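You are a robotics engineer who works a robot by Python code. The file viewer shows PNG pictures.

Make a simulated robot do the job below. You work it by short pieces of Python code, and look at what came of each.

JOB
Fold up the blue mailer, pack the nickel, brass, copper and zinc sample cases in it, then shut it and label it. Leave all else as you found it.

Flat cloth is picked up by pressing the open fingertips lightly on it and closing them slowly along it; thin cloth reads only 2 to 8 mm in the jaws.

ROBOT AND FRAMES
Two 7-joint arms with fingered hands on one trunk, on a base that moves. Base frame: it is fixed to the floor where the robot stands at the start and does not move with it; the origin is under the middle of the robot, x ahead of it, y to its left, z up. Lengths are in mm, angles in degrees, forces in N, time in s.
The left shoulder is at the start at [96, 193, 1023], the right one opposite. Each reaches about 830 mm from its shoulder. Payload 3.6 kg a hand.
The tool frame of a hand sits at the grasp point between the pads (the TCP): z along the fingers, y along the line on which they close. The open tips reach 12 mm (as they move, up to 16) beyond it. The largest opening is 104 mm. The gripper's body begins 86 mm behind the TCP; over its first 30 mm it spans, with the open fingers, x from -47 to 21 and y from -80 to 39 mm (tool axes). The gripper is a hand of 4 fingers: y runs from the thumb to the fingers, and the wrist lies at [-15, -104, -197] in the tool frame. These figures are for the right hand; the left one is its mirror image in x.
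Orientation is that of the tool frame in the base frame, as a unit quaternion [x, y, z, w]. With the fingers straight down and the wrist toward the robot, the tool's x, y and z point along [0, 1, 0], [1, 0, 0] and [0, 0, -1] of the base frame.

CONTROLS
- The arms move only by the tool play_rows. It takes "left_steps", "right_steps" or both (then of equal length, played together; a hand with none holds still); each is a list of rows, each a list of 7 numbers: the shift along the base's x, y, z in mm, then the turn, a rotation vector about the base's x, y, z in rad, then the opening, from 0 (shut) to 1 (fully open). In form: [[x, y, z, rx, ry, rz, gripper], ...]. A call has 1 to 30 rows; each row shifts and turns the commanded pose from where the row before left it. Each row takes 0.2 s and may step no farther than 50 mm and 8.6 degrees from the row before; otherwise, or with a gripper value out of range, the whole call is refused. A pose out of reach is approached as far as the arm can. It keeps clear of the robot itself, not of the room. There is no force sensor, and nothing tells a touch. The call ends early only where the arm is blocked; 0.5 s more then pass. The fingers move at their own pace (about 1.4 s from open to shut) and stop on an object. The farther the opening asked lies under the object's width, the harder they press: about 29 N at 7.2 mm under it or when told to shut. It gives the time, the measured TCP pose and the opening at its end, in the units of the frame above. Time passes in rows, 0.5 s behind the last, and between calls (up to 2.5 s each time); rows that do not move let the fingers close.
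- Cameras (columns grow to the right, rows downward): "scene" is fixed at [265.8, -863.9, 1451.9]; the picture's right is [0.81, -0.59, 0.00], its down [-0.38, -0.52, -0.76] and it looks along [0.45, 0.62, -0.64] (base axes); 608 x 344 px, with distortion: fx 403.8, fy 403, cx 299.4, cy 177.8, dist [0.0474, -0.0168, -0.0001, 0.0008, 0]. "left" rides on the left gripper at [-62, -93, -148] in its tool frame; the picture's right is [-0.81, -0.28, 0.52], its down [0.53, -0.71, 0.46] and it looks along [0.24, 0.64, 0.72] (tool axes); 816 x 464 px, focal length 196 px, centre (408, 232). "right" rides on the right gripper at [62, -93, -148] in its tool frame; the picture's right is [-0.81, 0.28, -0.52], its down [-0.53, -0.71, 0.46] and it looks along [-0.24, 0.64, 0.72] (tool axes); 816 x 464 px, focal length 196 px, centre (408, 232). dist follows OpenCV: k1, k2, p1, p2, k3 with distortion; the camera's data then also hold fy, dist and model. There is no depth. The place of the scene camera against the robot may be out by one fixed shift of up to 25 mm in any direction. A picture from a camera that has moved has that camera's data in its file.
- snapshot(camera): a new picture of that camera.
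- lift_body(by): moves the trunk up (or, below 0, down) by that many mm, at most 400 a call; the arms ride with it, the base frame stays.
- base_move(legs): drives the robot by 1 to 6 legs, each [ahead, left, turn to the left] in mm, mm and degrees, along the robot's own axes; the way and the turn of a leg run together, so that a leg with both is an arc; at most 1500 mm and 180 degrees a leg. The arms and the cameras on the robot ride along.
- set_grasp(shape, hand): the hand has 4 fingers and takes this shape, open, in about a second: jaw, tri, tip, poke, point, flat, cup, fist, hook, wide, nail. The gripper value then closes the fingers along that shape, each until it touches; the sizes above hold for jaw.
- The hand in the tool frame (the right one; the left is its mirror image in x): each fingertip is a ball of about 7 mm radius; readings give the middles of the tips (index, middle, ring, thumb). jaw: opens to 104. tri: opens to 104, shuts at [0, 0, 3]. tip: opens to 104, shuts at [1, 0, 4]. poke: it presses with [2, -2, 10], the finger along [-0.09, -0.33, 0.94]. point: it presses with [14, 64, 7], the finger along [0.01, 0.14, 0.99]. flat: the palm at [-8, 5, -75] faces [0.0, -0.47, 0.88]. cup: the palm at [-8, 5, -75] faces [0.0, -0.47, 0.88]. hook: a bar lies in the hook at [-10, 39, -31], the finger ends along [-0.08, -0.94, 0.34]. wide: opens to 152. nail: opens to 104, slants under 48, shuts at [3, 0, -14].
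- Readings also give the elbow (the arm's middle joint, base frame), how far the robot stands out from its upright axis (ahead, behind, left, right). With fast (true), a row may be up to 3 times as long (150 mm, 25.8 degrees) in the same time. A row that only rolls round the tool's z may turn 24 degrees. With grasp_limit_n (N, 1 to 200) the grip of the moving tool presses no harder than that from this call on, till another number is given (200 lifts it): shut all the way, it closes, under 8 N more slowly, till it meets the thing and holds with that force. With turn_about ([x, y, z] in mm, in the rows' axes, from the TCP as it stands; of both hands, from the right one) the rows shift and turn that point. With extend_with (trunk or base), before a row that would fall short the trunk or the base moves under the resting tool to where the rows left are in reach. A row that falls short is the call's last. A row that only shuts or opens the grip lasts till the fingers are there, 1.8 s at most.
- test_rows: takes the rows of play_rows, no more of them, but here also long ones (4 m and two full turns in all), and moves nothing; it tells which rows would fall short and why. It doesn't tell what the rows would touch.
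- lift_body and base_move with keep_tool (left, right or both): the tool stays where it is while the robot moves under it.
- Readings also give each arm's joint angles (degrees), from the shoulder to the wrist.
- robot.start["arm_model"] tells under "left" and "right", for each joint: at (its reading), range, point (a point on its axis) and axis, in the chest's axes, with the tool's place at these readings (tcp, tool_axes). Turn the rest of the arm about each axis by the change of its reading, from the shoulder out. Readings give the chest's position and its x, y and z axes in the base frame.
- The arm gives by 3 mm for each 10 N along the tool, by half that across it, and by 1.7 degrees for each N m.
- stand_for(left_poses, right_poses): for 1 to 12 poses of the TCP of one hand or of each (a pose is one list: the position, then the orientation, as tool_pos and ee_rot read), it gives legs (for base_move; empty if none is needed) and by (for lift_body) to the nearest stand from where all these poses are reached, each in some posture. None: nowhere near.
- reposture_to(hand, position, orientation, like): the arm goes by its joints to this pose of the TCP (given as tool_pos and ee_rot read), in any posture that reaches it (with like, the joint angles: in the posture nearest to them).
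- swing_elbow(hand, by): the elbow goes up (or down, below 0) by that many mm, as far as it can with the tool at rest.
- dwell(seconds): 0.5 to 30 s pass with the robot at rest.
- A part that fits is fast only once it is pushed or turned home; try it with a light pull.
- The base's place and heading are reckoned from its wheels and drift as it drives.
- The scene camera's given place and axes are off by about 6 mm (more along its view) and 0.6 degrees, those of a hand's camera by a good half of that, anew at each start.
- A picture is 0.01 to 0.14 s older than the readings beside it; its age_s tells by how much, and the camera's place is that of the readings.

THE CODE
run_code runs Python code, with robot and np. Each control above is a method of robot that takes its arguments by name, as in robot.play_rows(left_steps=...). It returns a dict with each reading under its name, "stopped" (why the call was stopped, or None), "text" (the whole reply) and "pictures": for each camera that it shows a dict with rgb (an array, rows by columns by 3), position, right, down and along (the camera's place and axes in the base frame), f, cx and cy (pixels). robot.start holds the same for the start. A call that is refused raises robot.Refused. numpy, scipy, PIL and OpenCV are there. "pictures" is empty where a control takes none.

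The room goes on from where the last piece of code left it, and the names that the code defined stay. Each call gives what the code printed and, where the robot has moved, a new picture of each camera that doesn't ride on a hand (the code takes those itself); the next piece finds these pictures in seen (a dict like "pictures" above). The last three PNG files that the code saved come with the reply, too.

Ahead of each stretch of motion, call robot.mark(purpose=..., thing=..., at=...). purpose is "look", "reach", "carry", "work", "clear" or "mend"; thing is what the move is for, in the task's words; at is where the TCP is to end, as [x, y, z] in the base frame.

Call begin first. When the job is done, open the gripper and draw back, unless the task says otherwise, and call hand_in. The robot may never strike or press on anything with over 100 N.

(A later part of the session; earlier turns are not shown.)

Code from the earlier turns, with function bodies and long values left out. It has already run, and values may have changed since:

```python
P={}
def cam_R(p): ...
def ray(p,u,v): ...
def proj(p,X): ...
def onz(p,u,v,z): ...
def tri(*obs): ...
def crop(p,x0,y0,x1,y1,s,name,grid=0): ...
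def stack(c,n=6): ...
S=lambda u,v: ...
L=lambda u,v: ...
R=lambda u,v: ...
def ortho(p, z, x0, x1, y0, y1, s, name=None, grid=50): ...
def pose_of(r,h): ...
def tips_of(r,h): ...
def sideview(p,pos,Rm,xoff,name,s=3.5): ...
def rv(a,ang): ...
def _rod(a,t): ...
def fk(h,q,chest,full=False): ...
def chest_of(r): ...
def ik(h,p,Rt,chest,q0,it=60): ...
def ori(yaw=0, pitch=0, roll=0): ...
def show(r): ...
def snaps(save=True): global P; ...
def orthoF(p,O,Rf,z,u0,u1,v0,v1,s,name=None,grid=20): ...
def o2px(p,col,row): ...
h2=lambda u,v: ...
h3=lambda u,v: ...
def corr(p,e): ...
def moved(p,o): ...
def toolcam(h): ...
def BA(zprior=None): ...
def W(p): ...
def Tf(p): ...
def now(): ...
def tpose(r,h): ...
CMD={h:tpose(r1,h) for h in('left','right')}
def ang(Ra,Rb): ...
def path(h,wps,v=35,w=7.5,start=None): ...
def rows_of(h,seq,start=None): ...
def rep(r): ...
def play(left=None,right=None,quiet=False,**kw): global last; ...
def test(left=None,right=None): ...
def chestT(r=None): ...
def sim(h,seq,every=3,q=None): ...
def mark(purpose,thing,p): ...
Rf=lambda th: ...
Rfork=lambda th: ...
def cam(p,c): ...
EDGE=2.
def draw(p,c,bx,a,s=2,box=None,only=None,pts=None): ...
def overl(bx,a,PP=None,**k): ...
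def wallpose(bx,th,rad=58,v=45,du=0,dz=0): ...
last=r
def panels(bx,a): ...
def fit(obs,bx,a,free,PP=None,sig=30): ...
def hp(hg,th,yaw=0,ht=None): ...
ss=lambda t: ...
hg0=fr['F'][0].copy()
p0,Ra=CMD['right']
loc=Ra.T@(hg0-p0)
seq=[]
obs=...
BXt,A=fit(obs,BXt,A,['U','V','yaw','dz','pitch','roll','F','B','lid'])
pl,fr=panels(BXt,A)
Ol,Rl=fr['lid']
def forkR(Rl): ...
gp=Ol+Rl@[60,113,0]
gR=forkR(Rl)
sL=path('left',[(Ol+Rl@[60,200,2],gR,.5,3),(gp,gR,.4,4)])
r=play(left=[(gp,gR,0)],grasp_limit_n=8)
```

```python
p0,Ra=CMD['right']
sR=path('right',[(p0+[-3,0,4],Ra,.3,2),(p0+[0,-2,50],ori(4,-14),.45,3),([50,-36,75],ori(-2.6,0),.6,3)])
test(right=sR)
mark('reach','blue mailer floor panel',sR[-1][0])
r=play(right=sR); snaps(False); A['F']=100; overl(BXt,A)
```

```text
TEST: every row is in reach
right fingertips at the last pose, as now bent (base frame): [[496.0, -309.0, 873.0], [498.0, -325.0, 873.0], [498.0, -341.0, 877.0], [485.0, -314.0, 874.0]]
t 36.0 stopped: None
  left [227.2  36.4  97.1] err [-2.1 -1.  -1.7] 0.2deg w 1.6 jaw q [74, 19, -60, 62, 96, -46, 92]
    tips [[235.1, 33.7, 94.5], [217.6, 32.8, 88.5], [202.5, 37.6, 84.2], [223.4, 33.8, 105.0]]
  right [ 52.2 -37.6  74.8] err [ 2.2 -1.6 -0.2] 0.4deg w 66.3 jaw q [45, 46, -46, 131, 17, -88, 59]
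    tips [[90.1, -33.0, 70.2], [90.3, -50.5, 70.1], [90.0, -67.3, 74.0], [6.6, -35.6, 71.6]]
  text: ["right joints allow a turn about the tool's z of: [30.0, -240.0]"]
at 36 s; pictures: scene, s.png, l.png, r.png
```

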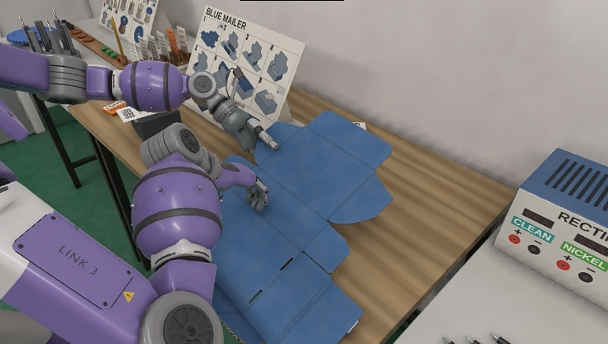

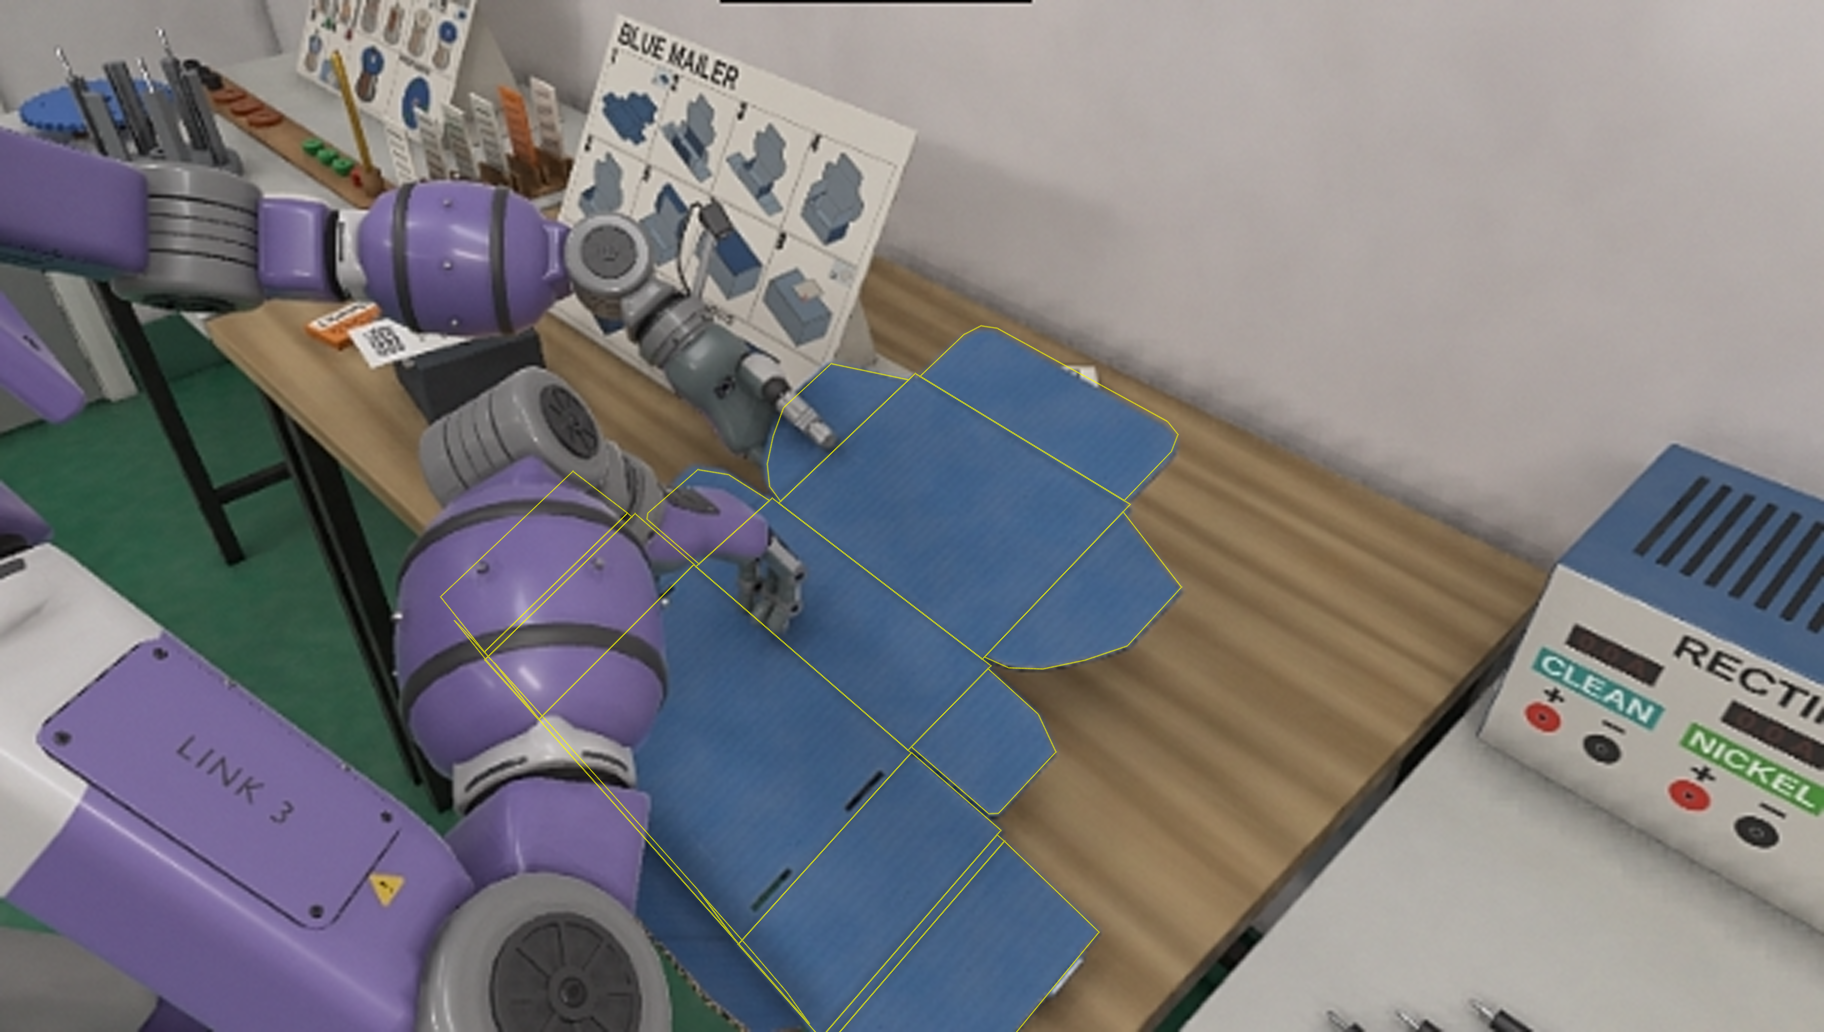

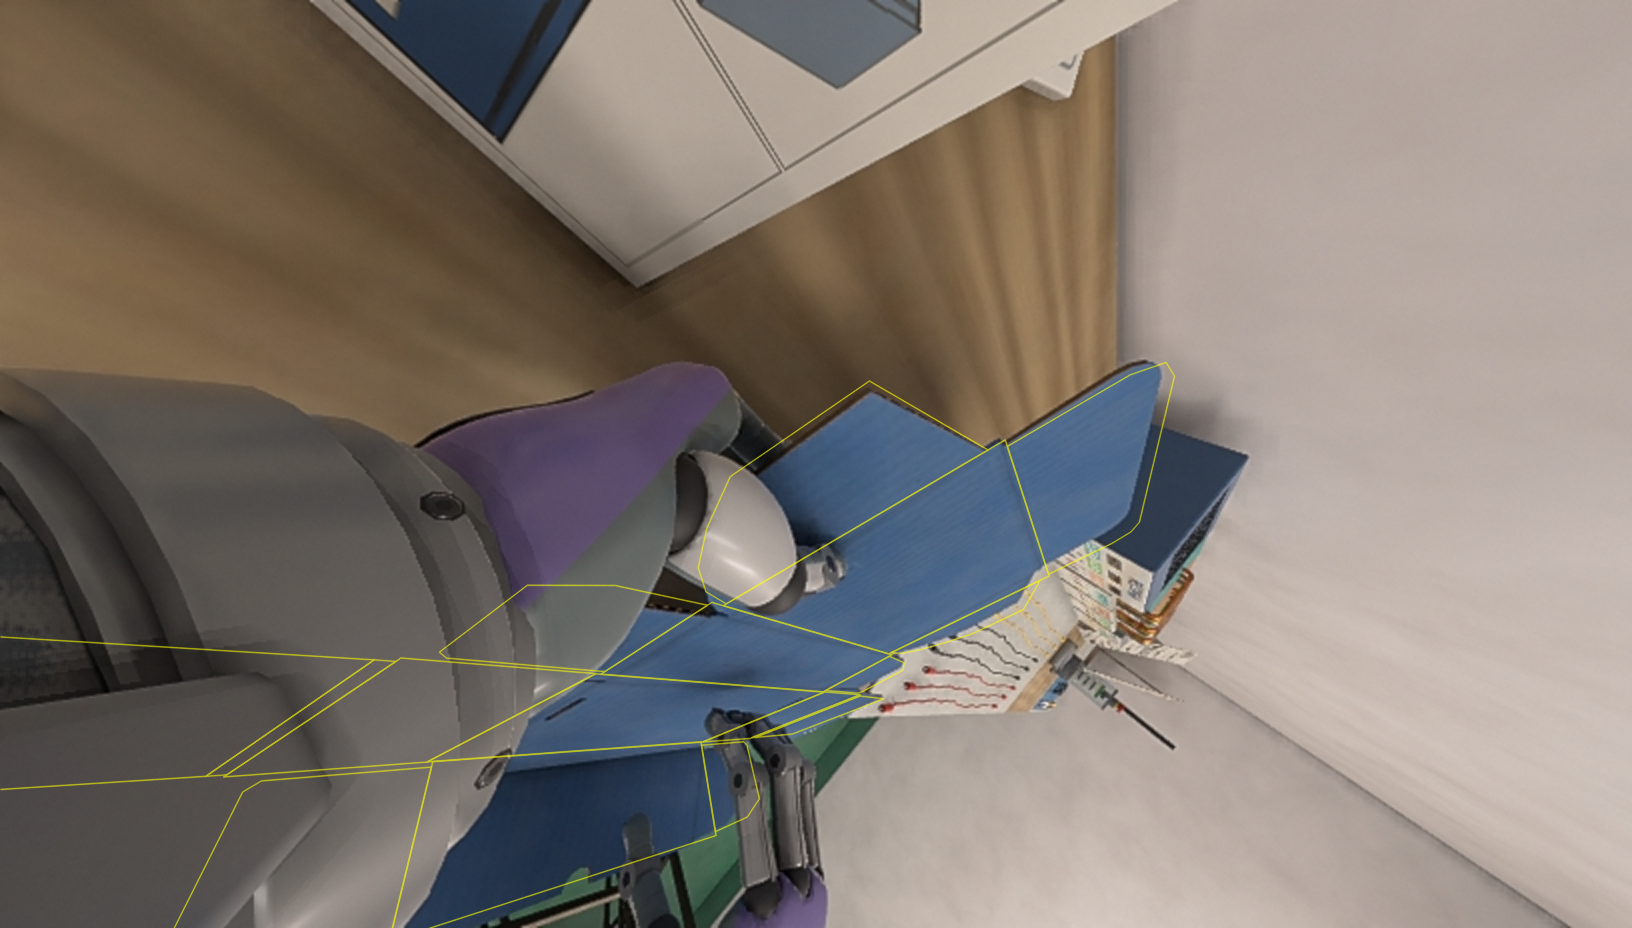

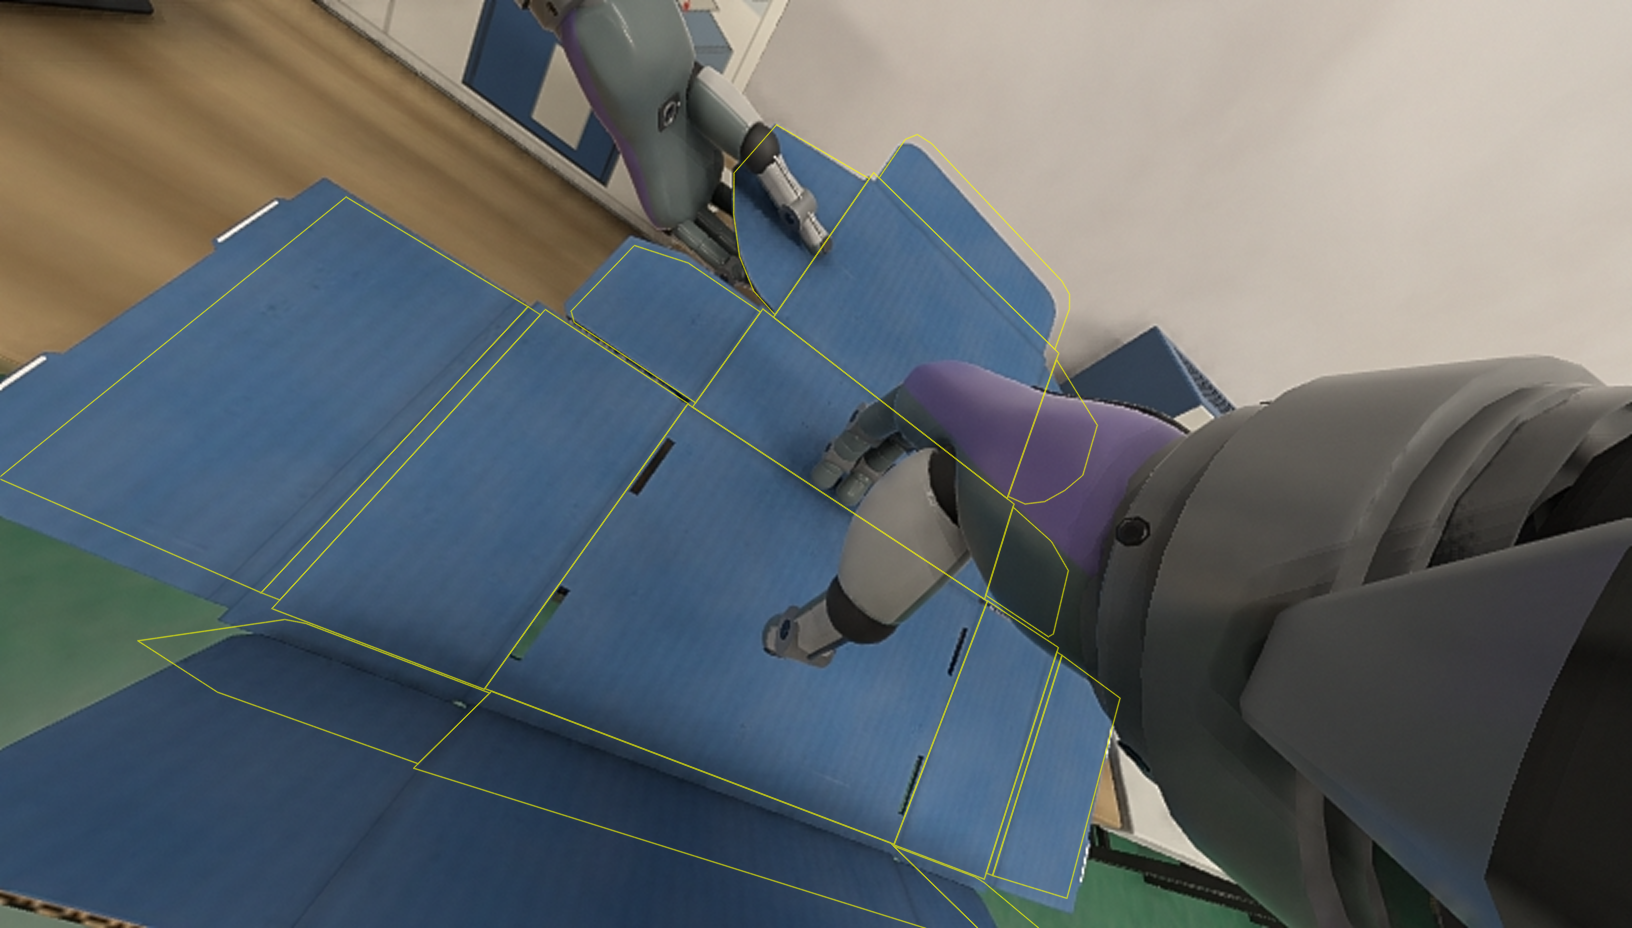

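```python
obs=[('scene','iR',2,(1100,932)),('scene','eBR',3,(1056,751)),('scene','wL',5,(831,364)),('scene','wR',5,(1182,590)),('scene','B',0,(910,749)),('scene','eBL',3,(698,468)),('scene','F',3,(660,945)),
('left','wL',5,(873,391)),('left','F',(-76.8,0),(575,884)),('right','iL',2,(326,178)),('right','eBL',3,(632,236)),('right','F',1,(466,706)),('right','F',0,(897,858)),('right','B',1,(691,402)),('right','oL',1,(217,620)),('right','iR',1,(1072,912))]
A['F']=70
BXt,A=fit(obs,BXt,A,['U','V','yaw','dz','pitch','roll','F','B','lid'])
overl(BXt,A)
```

```text
fit [24.7, -65.6, -2.6, 19.7, 20.8, 2.9] {'F': 75.3, 'B': -1.0, 'lid': 2.1} res [1.4, 1.3, 1.9, 0.8, 1.5, 2.1, 7.1, 0.3, 11.0, 0.3, 0.4, 3.3, 0.5, 1.0, 0.6, 2.8]
at 36 s; pictures: s.png, l.png, r.png
```

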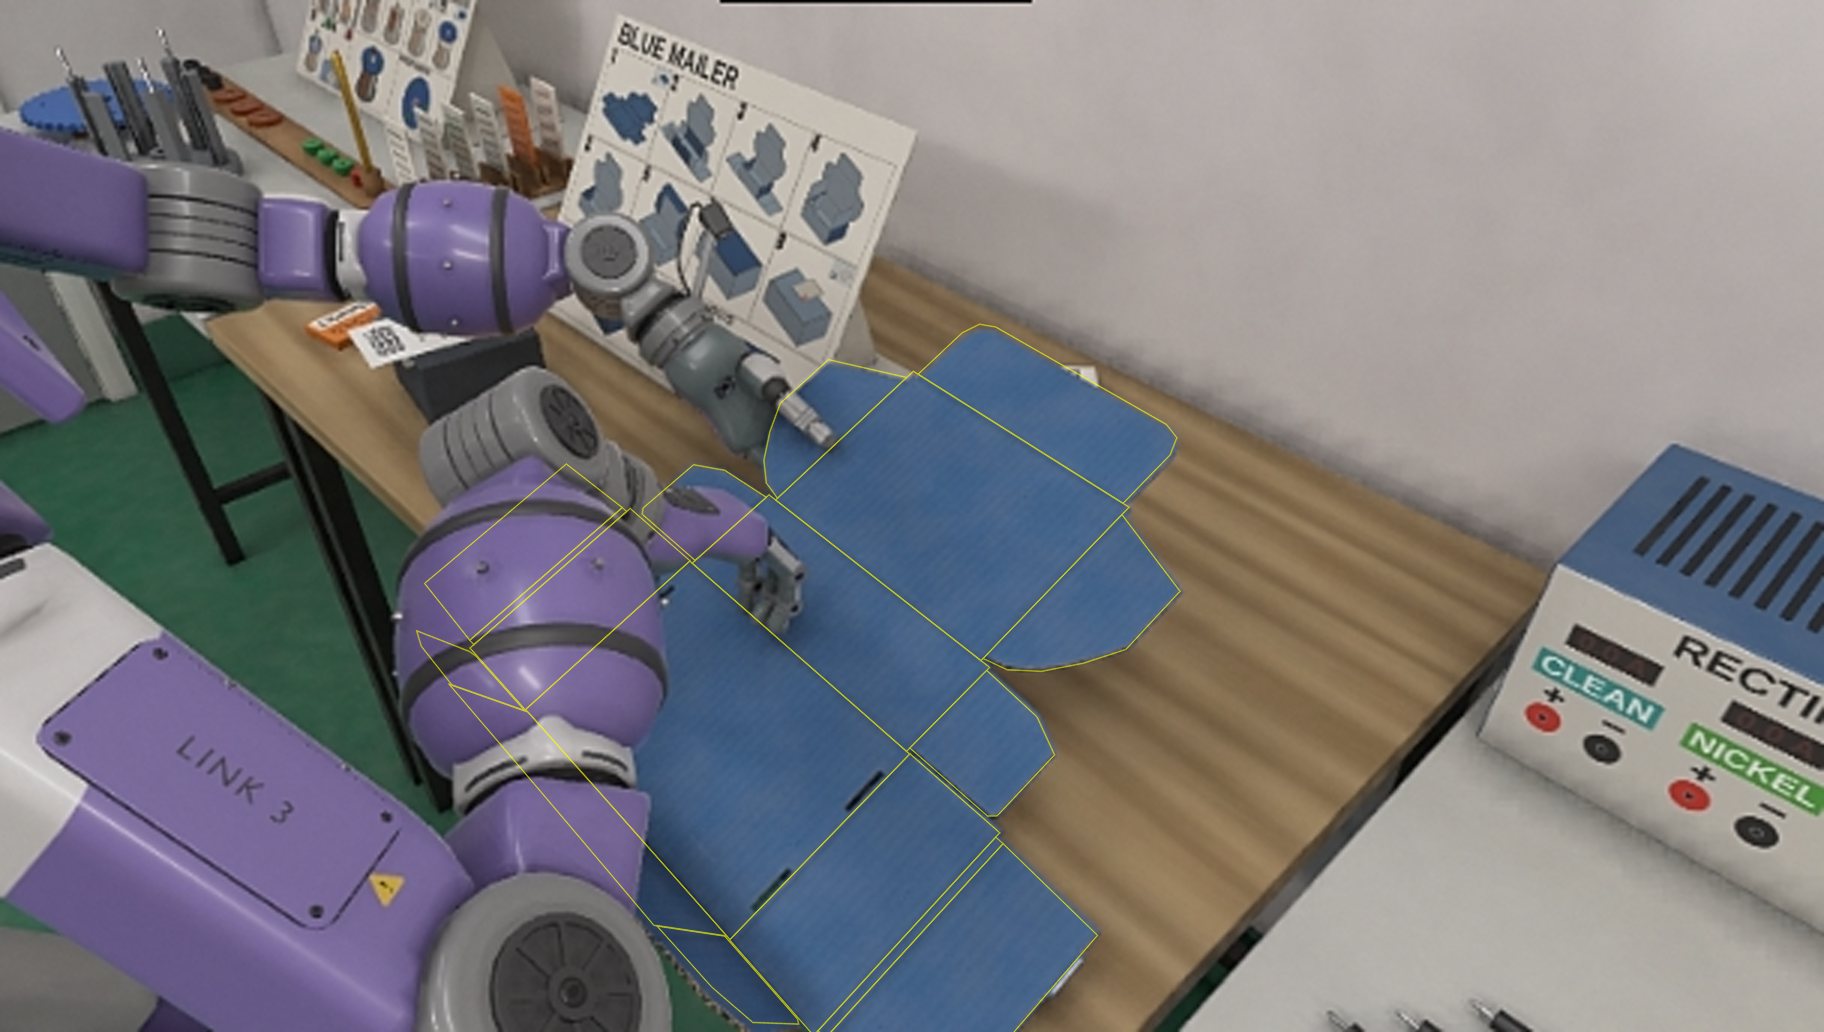

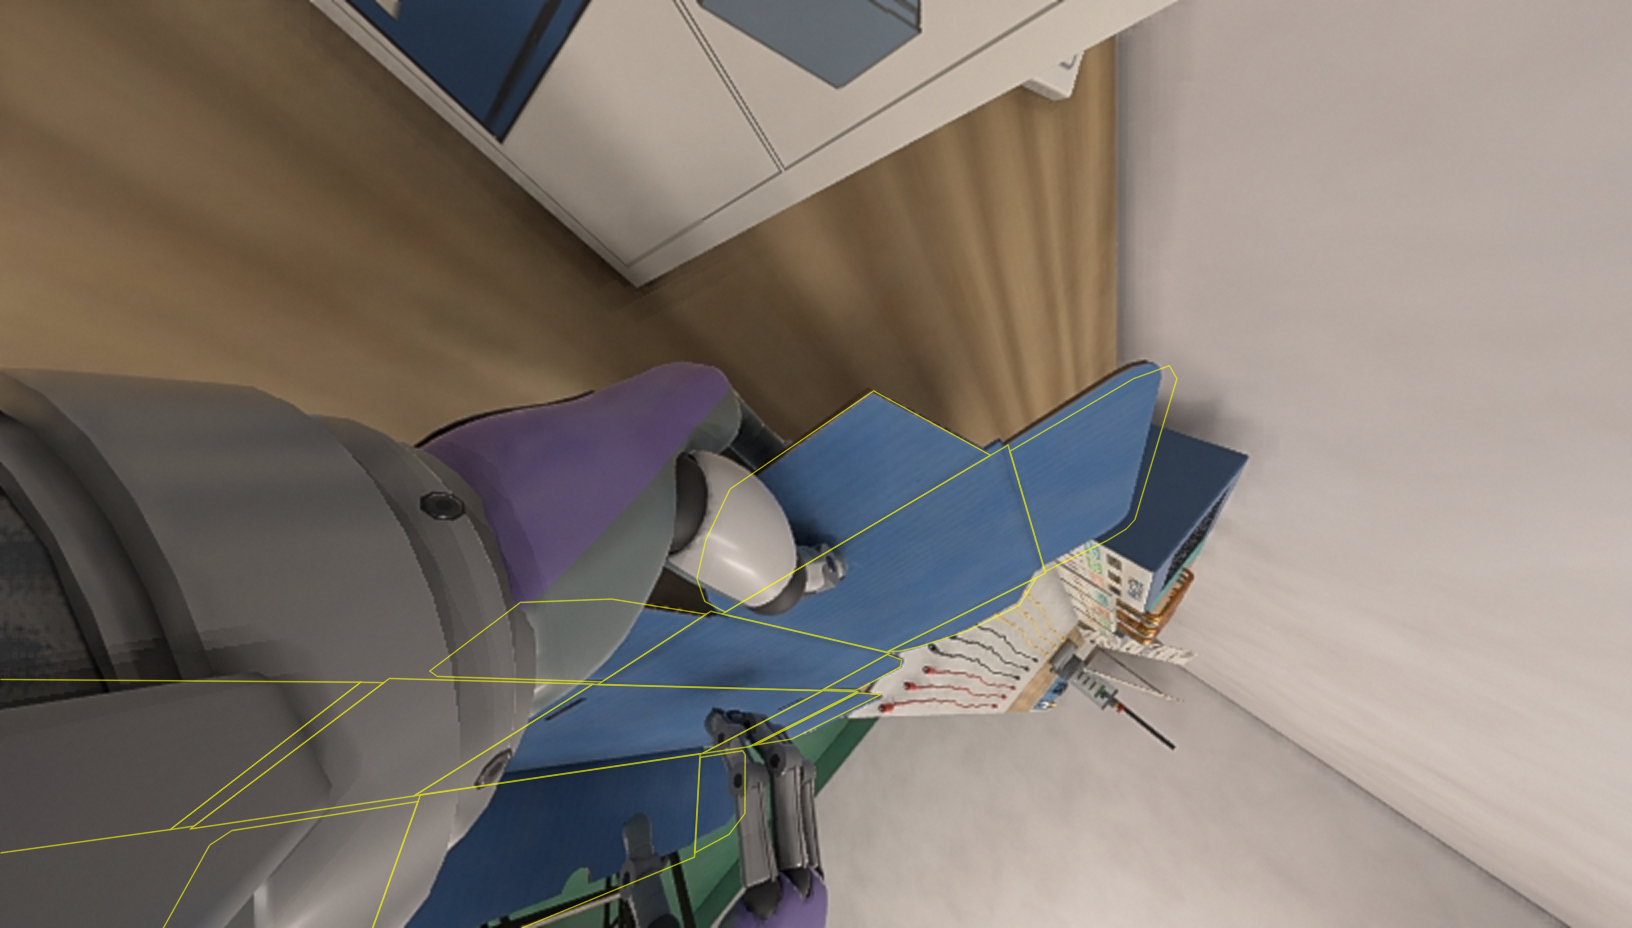

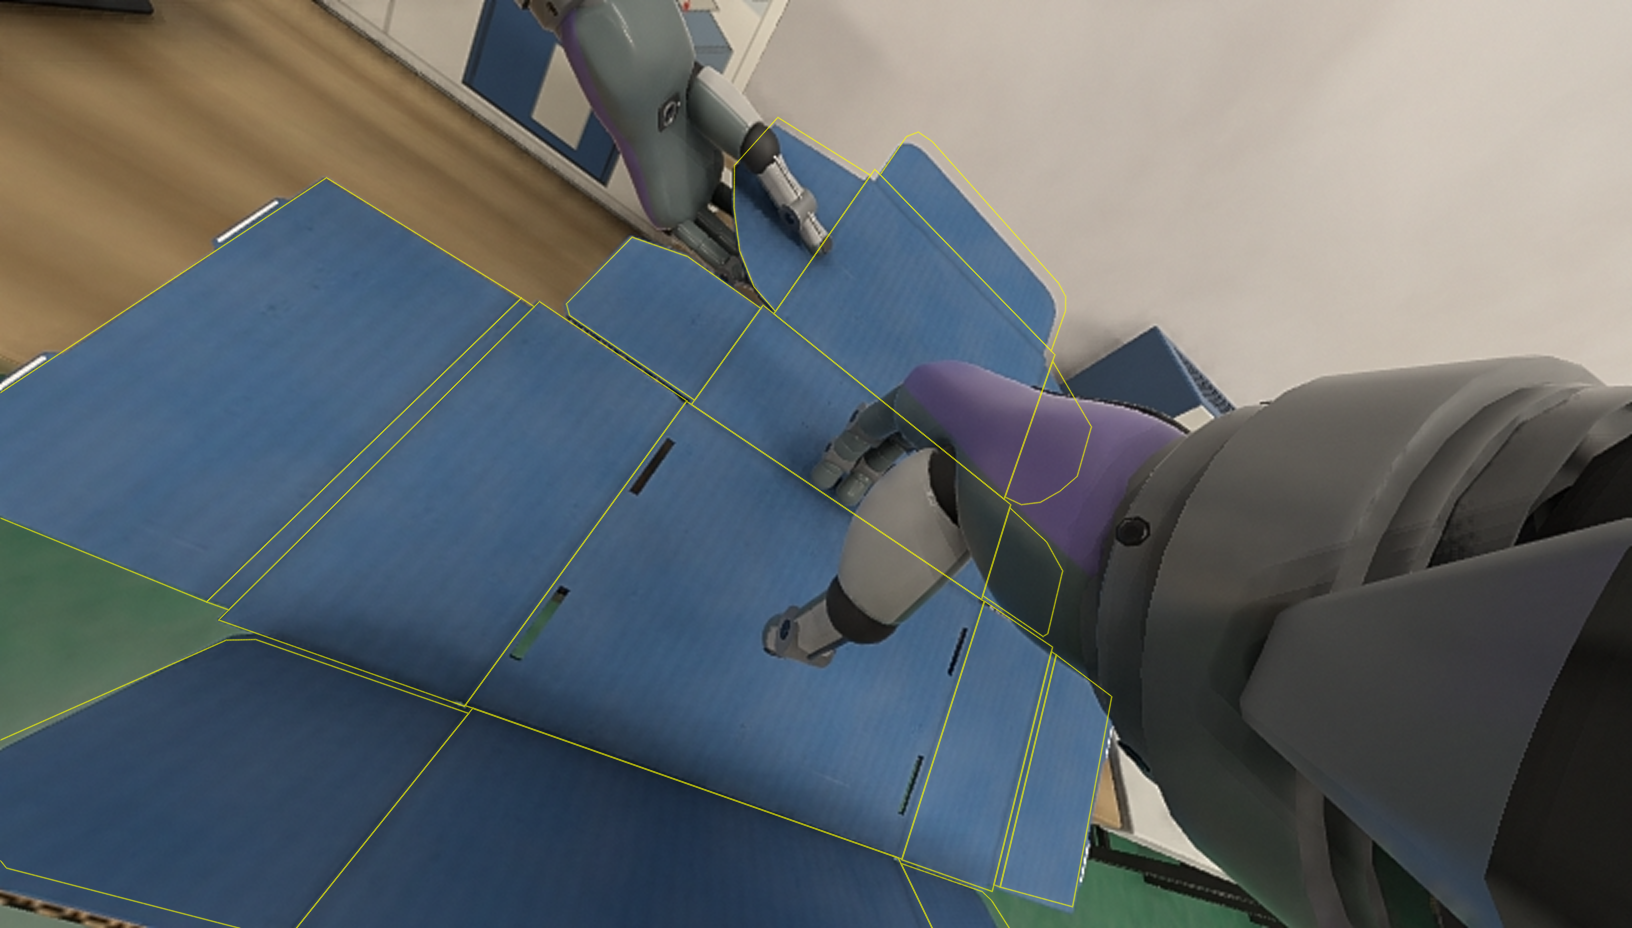

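```python
def tilted(bx,al):
    d=bx[0]-EDGE; a=np.radians(al); return [EDGE+d*np.cos(a),bx[1],bx[2],d*np.sin(a),al,0]
def lidpose(bx,B,dl,lag=0,tw=0,n=0,a=60,v=113,tx=0):
    O,Rl=panels(bx,{'B':B,'lid':dl})[1]['lid']; Rh=forkR(Rl@rv([0,1,0],lag))
    return O+Rl@[a,v,n],Rh@rv([0,1,0],tw)@rv([1,0,0],tx)
BX=[29.5,-66,-2.6,0,0,0]
print(lidpose(tilted(BX,24),-2,2)[0],CMD['left'][0], (lidpose(BX,90,0,tw=25)[1]@[15,-104,-197]).round(), (lidpose(BX,90,0,tx=20)[1]@[15,-104,-197]).round())
sL=[];sR=path('right',[([50,-36,60],None,.6,2)])
p0,Ra=CMD['left']; sL=[(p0,Ra,0),(p0,Ra,0)]
off=p0-lidpose(tilted(BX,24),-2,2)[0]
for t in np.linspace(0,1,10)[1:]:
    al=24*(1-t); p,Rm=lidpose(tilted(BX,al),-2+57*t,2+10*min(1,1.5*t),lag=5*t,n=3*min(1,3*t))
    sL.append((p+off*(1-t),Rm,.07)); sR.append((np.array([50-4*t,-36,13+86*np.tan(np.radians(al))-1-3.5*t]),ori(-2.6),.6))
sim('left',sL); test(left=sL,right=sR)
```

```text
[228.1360415   37.98847398  97.05594317] [229.21249755  37.35195801  98.76768737] [-96. 189.  70.] [-20. 222. -15.]
   left 0 [229.  37.  99.] [73, 18, -57, 62, 94, -48, 92] e 0 0 mg 41 el [-63. 382. 235.] wr [183. 234. 194.]
   left 3 [222.  38. 110.] [66, 19, -50, 69, 87, -44, 86] e 0 0 mg 42 el [-85. 390. 212.] wr [160. 238. 188.]
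   left 6 [204.  39. 120.] [59, 21, -47, 79, 81, -36, 79] e 0 0 mg 44 el [-113.  403.  190.] wr [126. 240. 178.]
   left 9 [183.  40. 121.] [52, 22, -44, 85, 79, -29, 69] e 0 0 mg 45 el [-140.  410.  173.] wr [ 95. 241. 163.]
   left 10 [176.  40. 121.] [50, 22, -44, 86, 80, -27, 65] e 0 0 mg 45 el [-149.  411.  168.] wr [ 86. 242. 157.]
TEST: every row is in reach
left fingertips at the last pose, as now bent (base frame): [[620.0, -222.0, 924.0], [611.0, -223.0, 910.0], [602.0, -220.0, 895.0], [605.0, -222.0, 926.0]]
right fingertips at the last pose, as now bent (base frame): [[533.0, -305.0, 804.0], [535.0, -322.0, 804.0], [538.0, -338.0, 808.0], [454.0, -319.0, 805.0]]
at 36 s; pictures: scene
```

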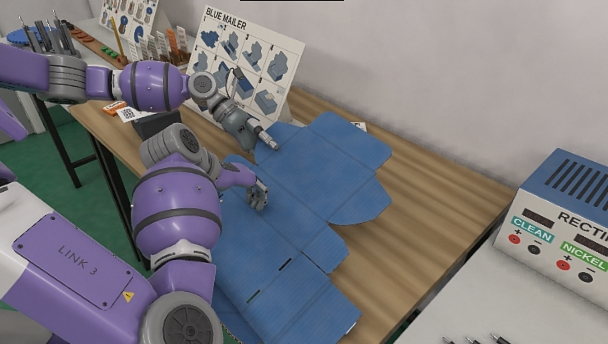

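```python
mark('work','blue mailer back wall',sL[-1][0])
r=play(left=sL,right=sR); snaps(False); A={'F':72,'B':55,'lid':12}; overl(BX,A); print(r['left_fingertips'])
```

```text
t 38.8 stopped: None
  left [175.3  40.1 124.7] err [-0.6 -0.4  3.9] 0.1deg w 3.5 jaw q [58, 28, -57, 87, 84, -18, 70]
    tips [[184.7, 35.6, 126.7], [174.9, 37.0, 111.7], [166.6, 40.6, 98.8], [166.4, 37.9, 129.7]]
  right [ 47.9 -35.8  13.9] err [1.9 0.2 5.4] 0.5deg w 62.2 jaw q [39, 45, -48, 124, 9, -77, 60]
    tips [[85.1, -31.5, 10.2], [86.0, -48.7, 9.6], [85.6, -65.5, 13.4], [8.2, -34.0, 10.7]]
  text: ["left joints allow a turn about the tool's z of: [0.0, -100.0]", "right joints allow a turn about the tool's z of: [100.0, -240.0]"]
[[-6.2, 7.5, 4.1], [11.6, 5.8, 3.1], [27.0, 4.4, -0.1], [-0.3, -10.1, 2.6]]
at 39 s; pictures: scene, s.png, l.png, r.png
```

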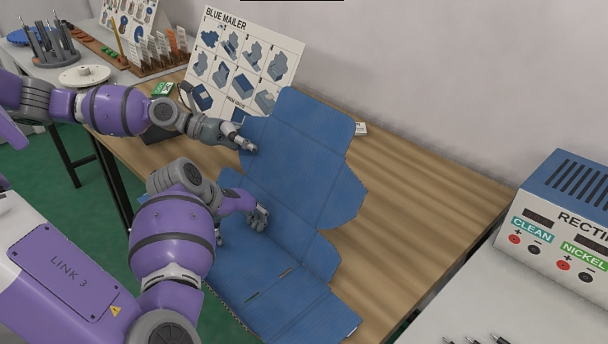

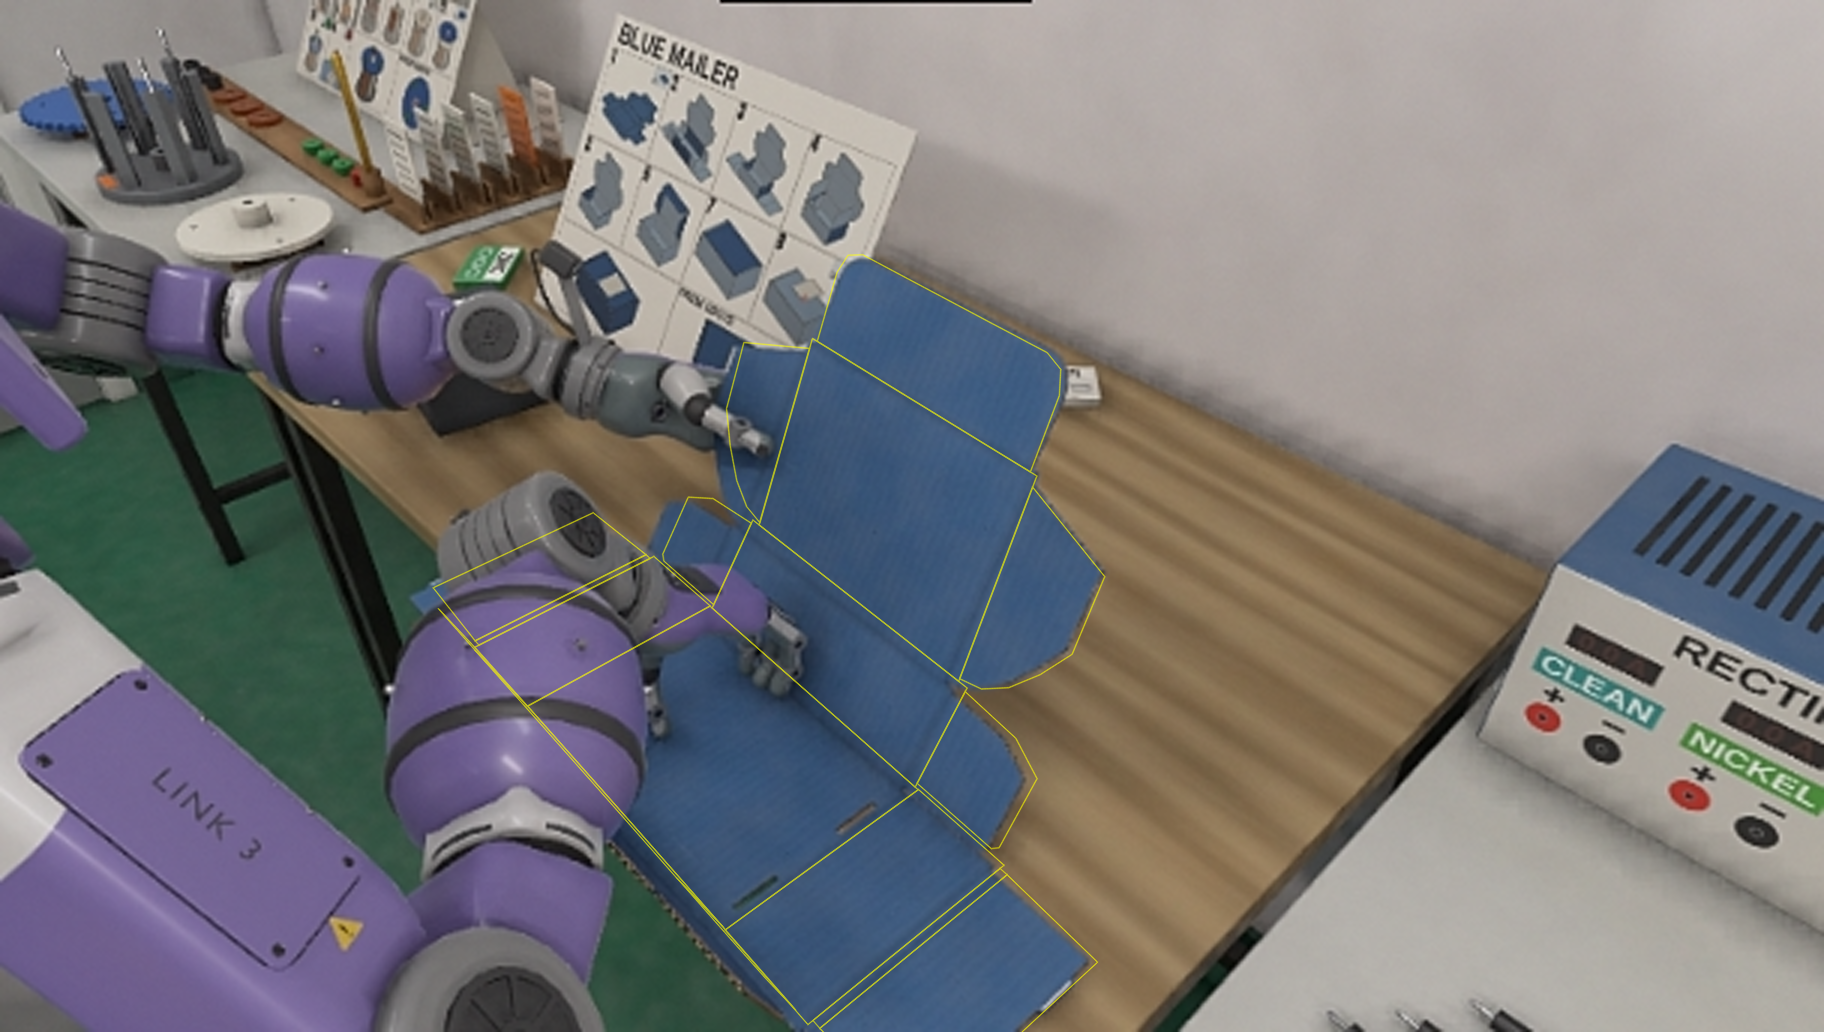

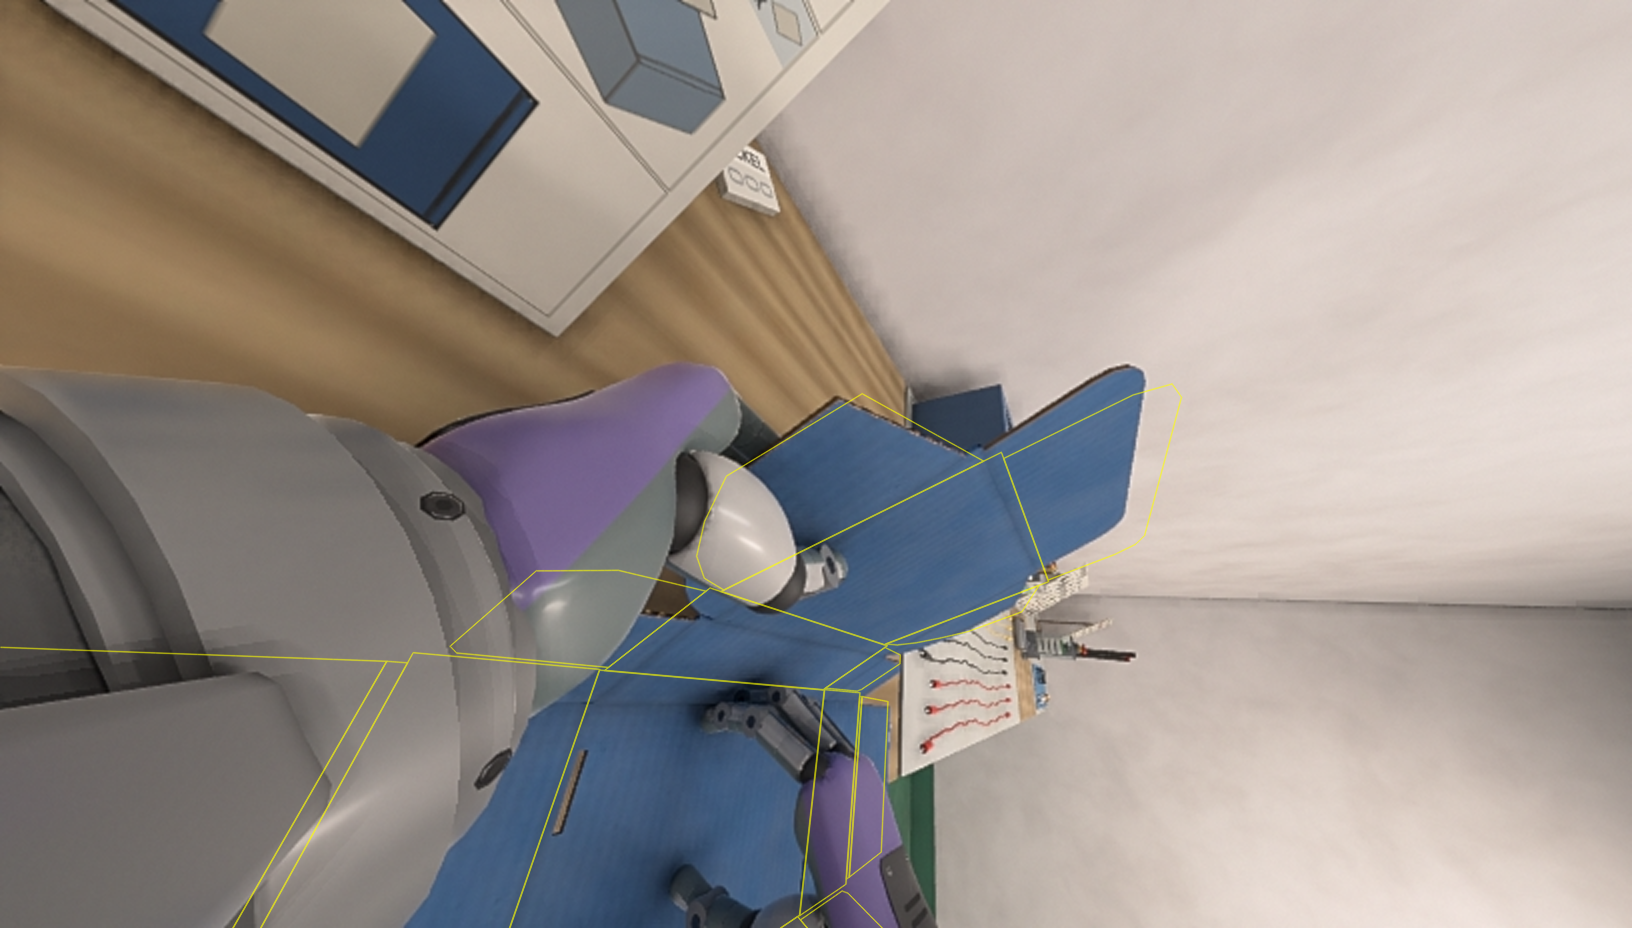

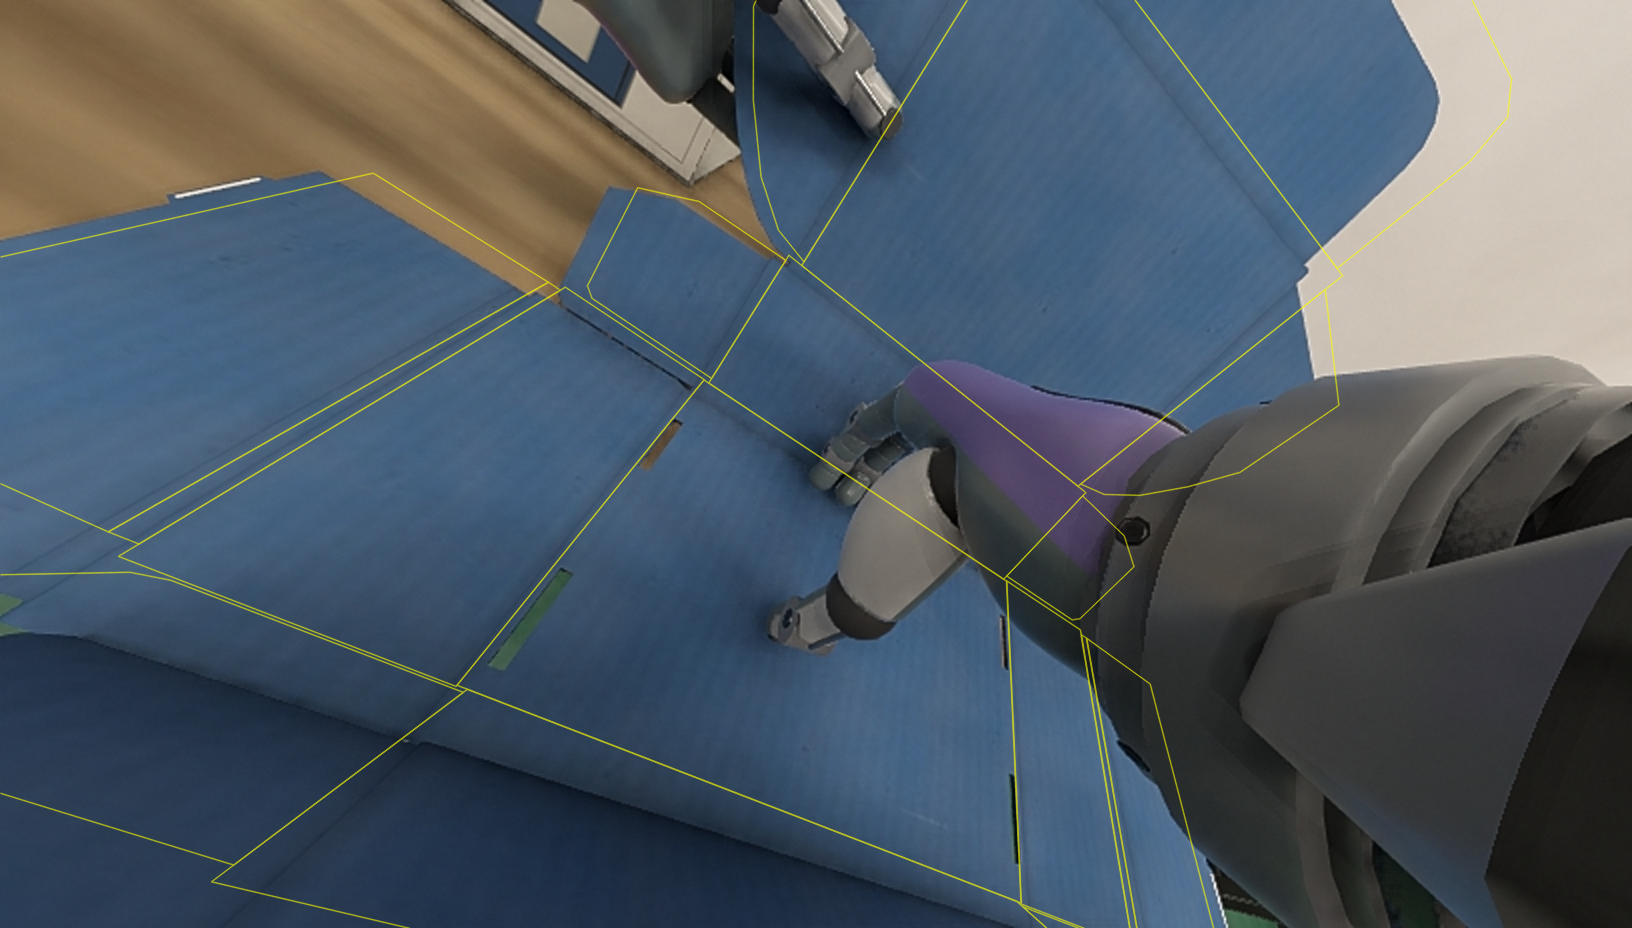

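```python
obs=[('scene','iR',2,(1089,963)),('scene','eBR',3,(1025,783)),('scene','wL',5,(735,349)),('scene','wR',5,(1107,572)),('scene','B',0,(907,791)),('scene','eBL',3,(669,502)),('scene','iL',1,(410,597)),('scene','lid',3,(1039,471)),
('left','wL',5,(838,397)),('left','lid',2,(978,445)),('right','iL',2,(321,172)),('right','eBL',3,(609,186)),('right','F',1,(418,742)),('right','B',1,(694,387)),('right','lid',3,(1308,269)),('right','base',(40.2,111.5),(660,445)),('right','base',(-40.2,111.5),(530,619)),('right','base',(-40.2,-111.5),(1014,818))]
BX,A=fit(obs,BX,A,['U','V','yaw','dz','pitch','roll','B','lid'])
def ontrace(c,pts,n,bx,a,lo,hi,edge,PP=None):
    """angle of crease n so that the panel's edge (two corner indices) passes through the picked pixels"""
    PP=PP or P; q=cam(PP[c],c); best=[]
    for th in np.arange(lo,hi,.5):
        aa=dict(a); aa[n]=th; pl=panels(bx,aa)[0][edge[0]]; uv=proj(q,pl[list(edge[1:])]); d=uv[1]-uv[0]; d/=np.linalg.norm(d)
        best.append((np.mean([abs(d[0]*((h3(*p) if c=='scene' else h2(*p))-uv[0])[1]-d[1]*((h3(*p) if c=='scene' else h2(*p))-uv[0])[0]) for p in pts]),th))
    return min(best)
print(ontrace('scene',[(615,848),(660,899)],'F',BX,A,50,100,('F',2,3)))
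overl(BX,A)
pl,fr=panels(BX,A); p,Rm=tpose(last,'left'); print('tcp in lid',fr['lid'][1].T@(p-fr['lid'][0]), ang(Rm,forkR(fr['lid'][1])))
```

```text
fit [17.8, -63.9, -1.4, 2.6, -0.7, -0.1] {'F': 72, 'B': 55.7, 'lid': 4.8} res [0.9, 1.4, 1.2, 1.9, 2.1, 0.5, 0.8, 1.7, 2.0, 1.7, 1.1, 0.4, 2.7, 3.3, 2.0, 0.4, 2.3, 0.5]
(np.float64(0.14754458304527063), np.float64(67.5))
tcp in lid [ 67.91222034 107.76109742  -0.12328622] 2.4630729787682255
at 39 s; pictures: s.png, l.png, r.png
```

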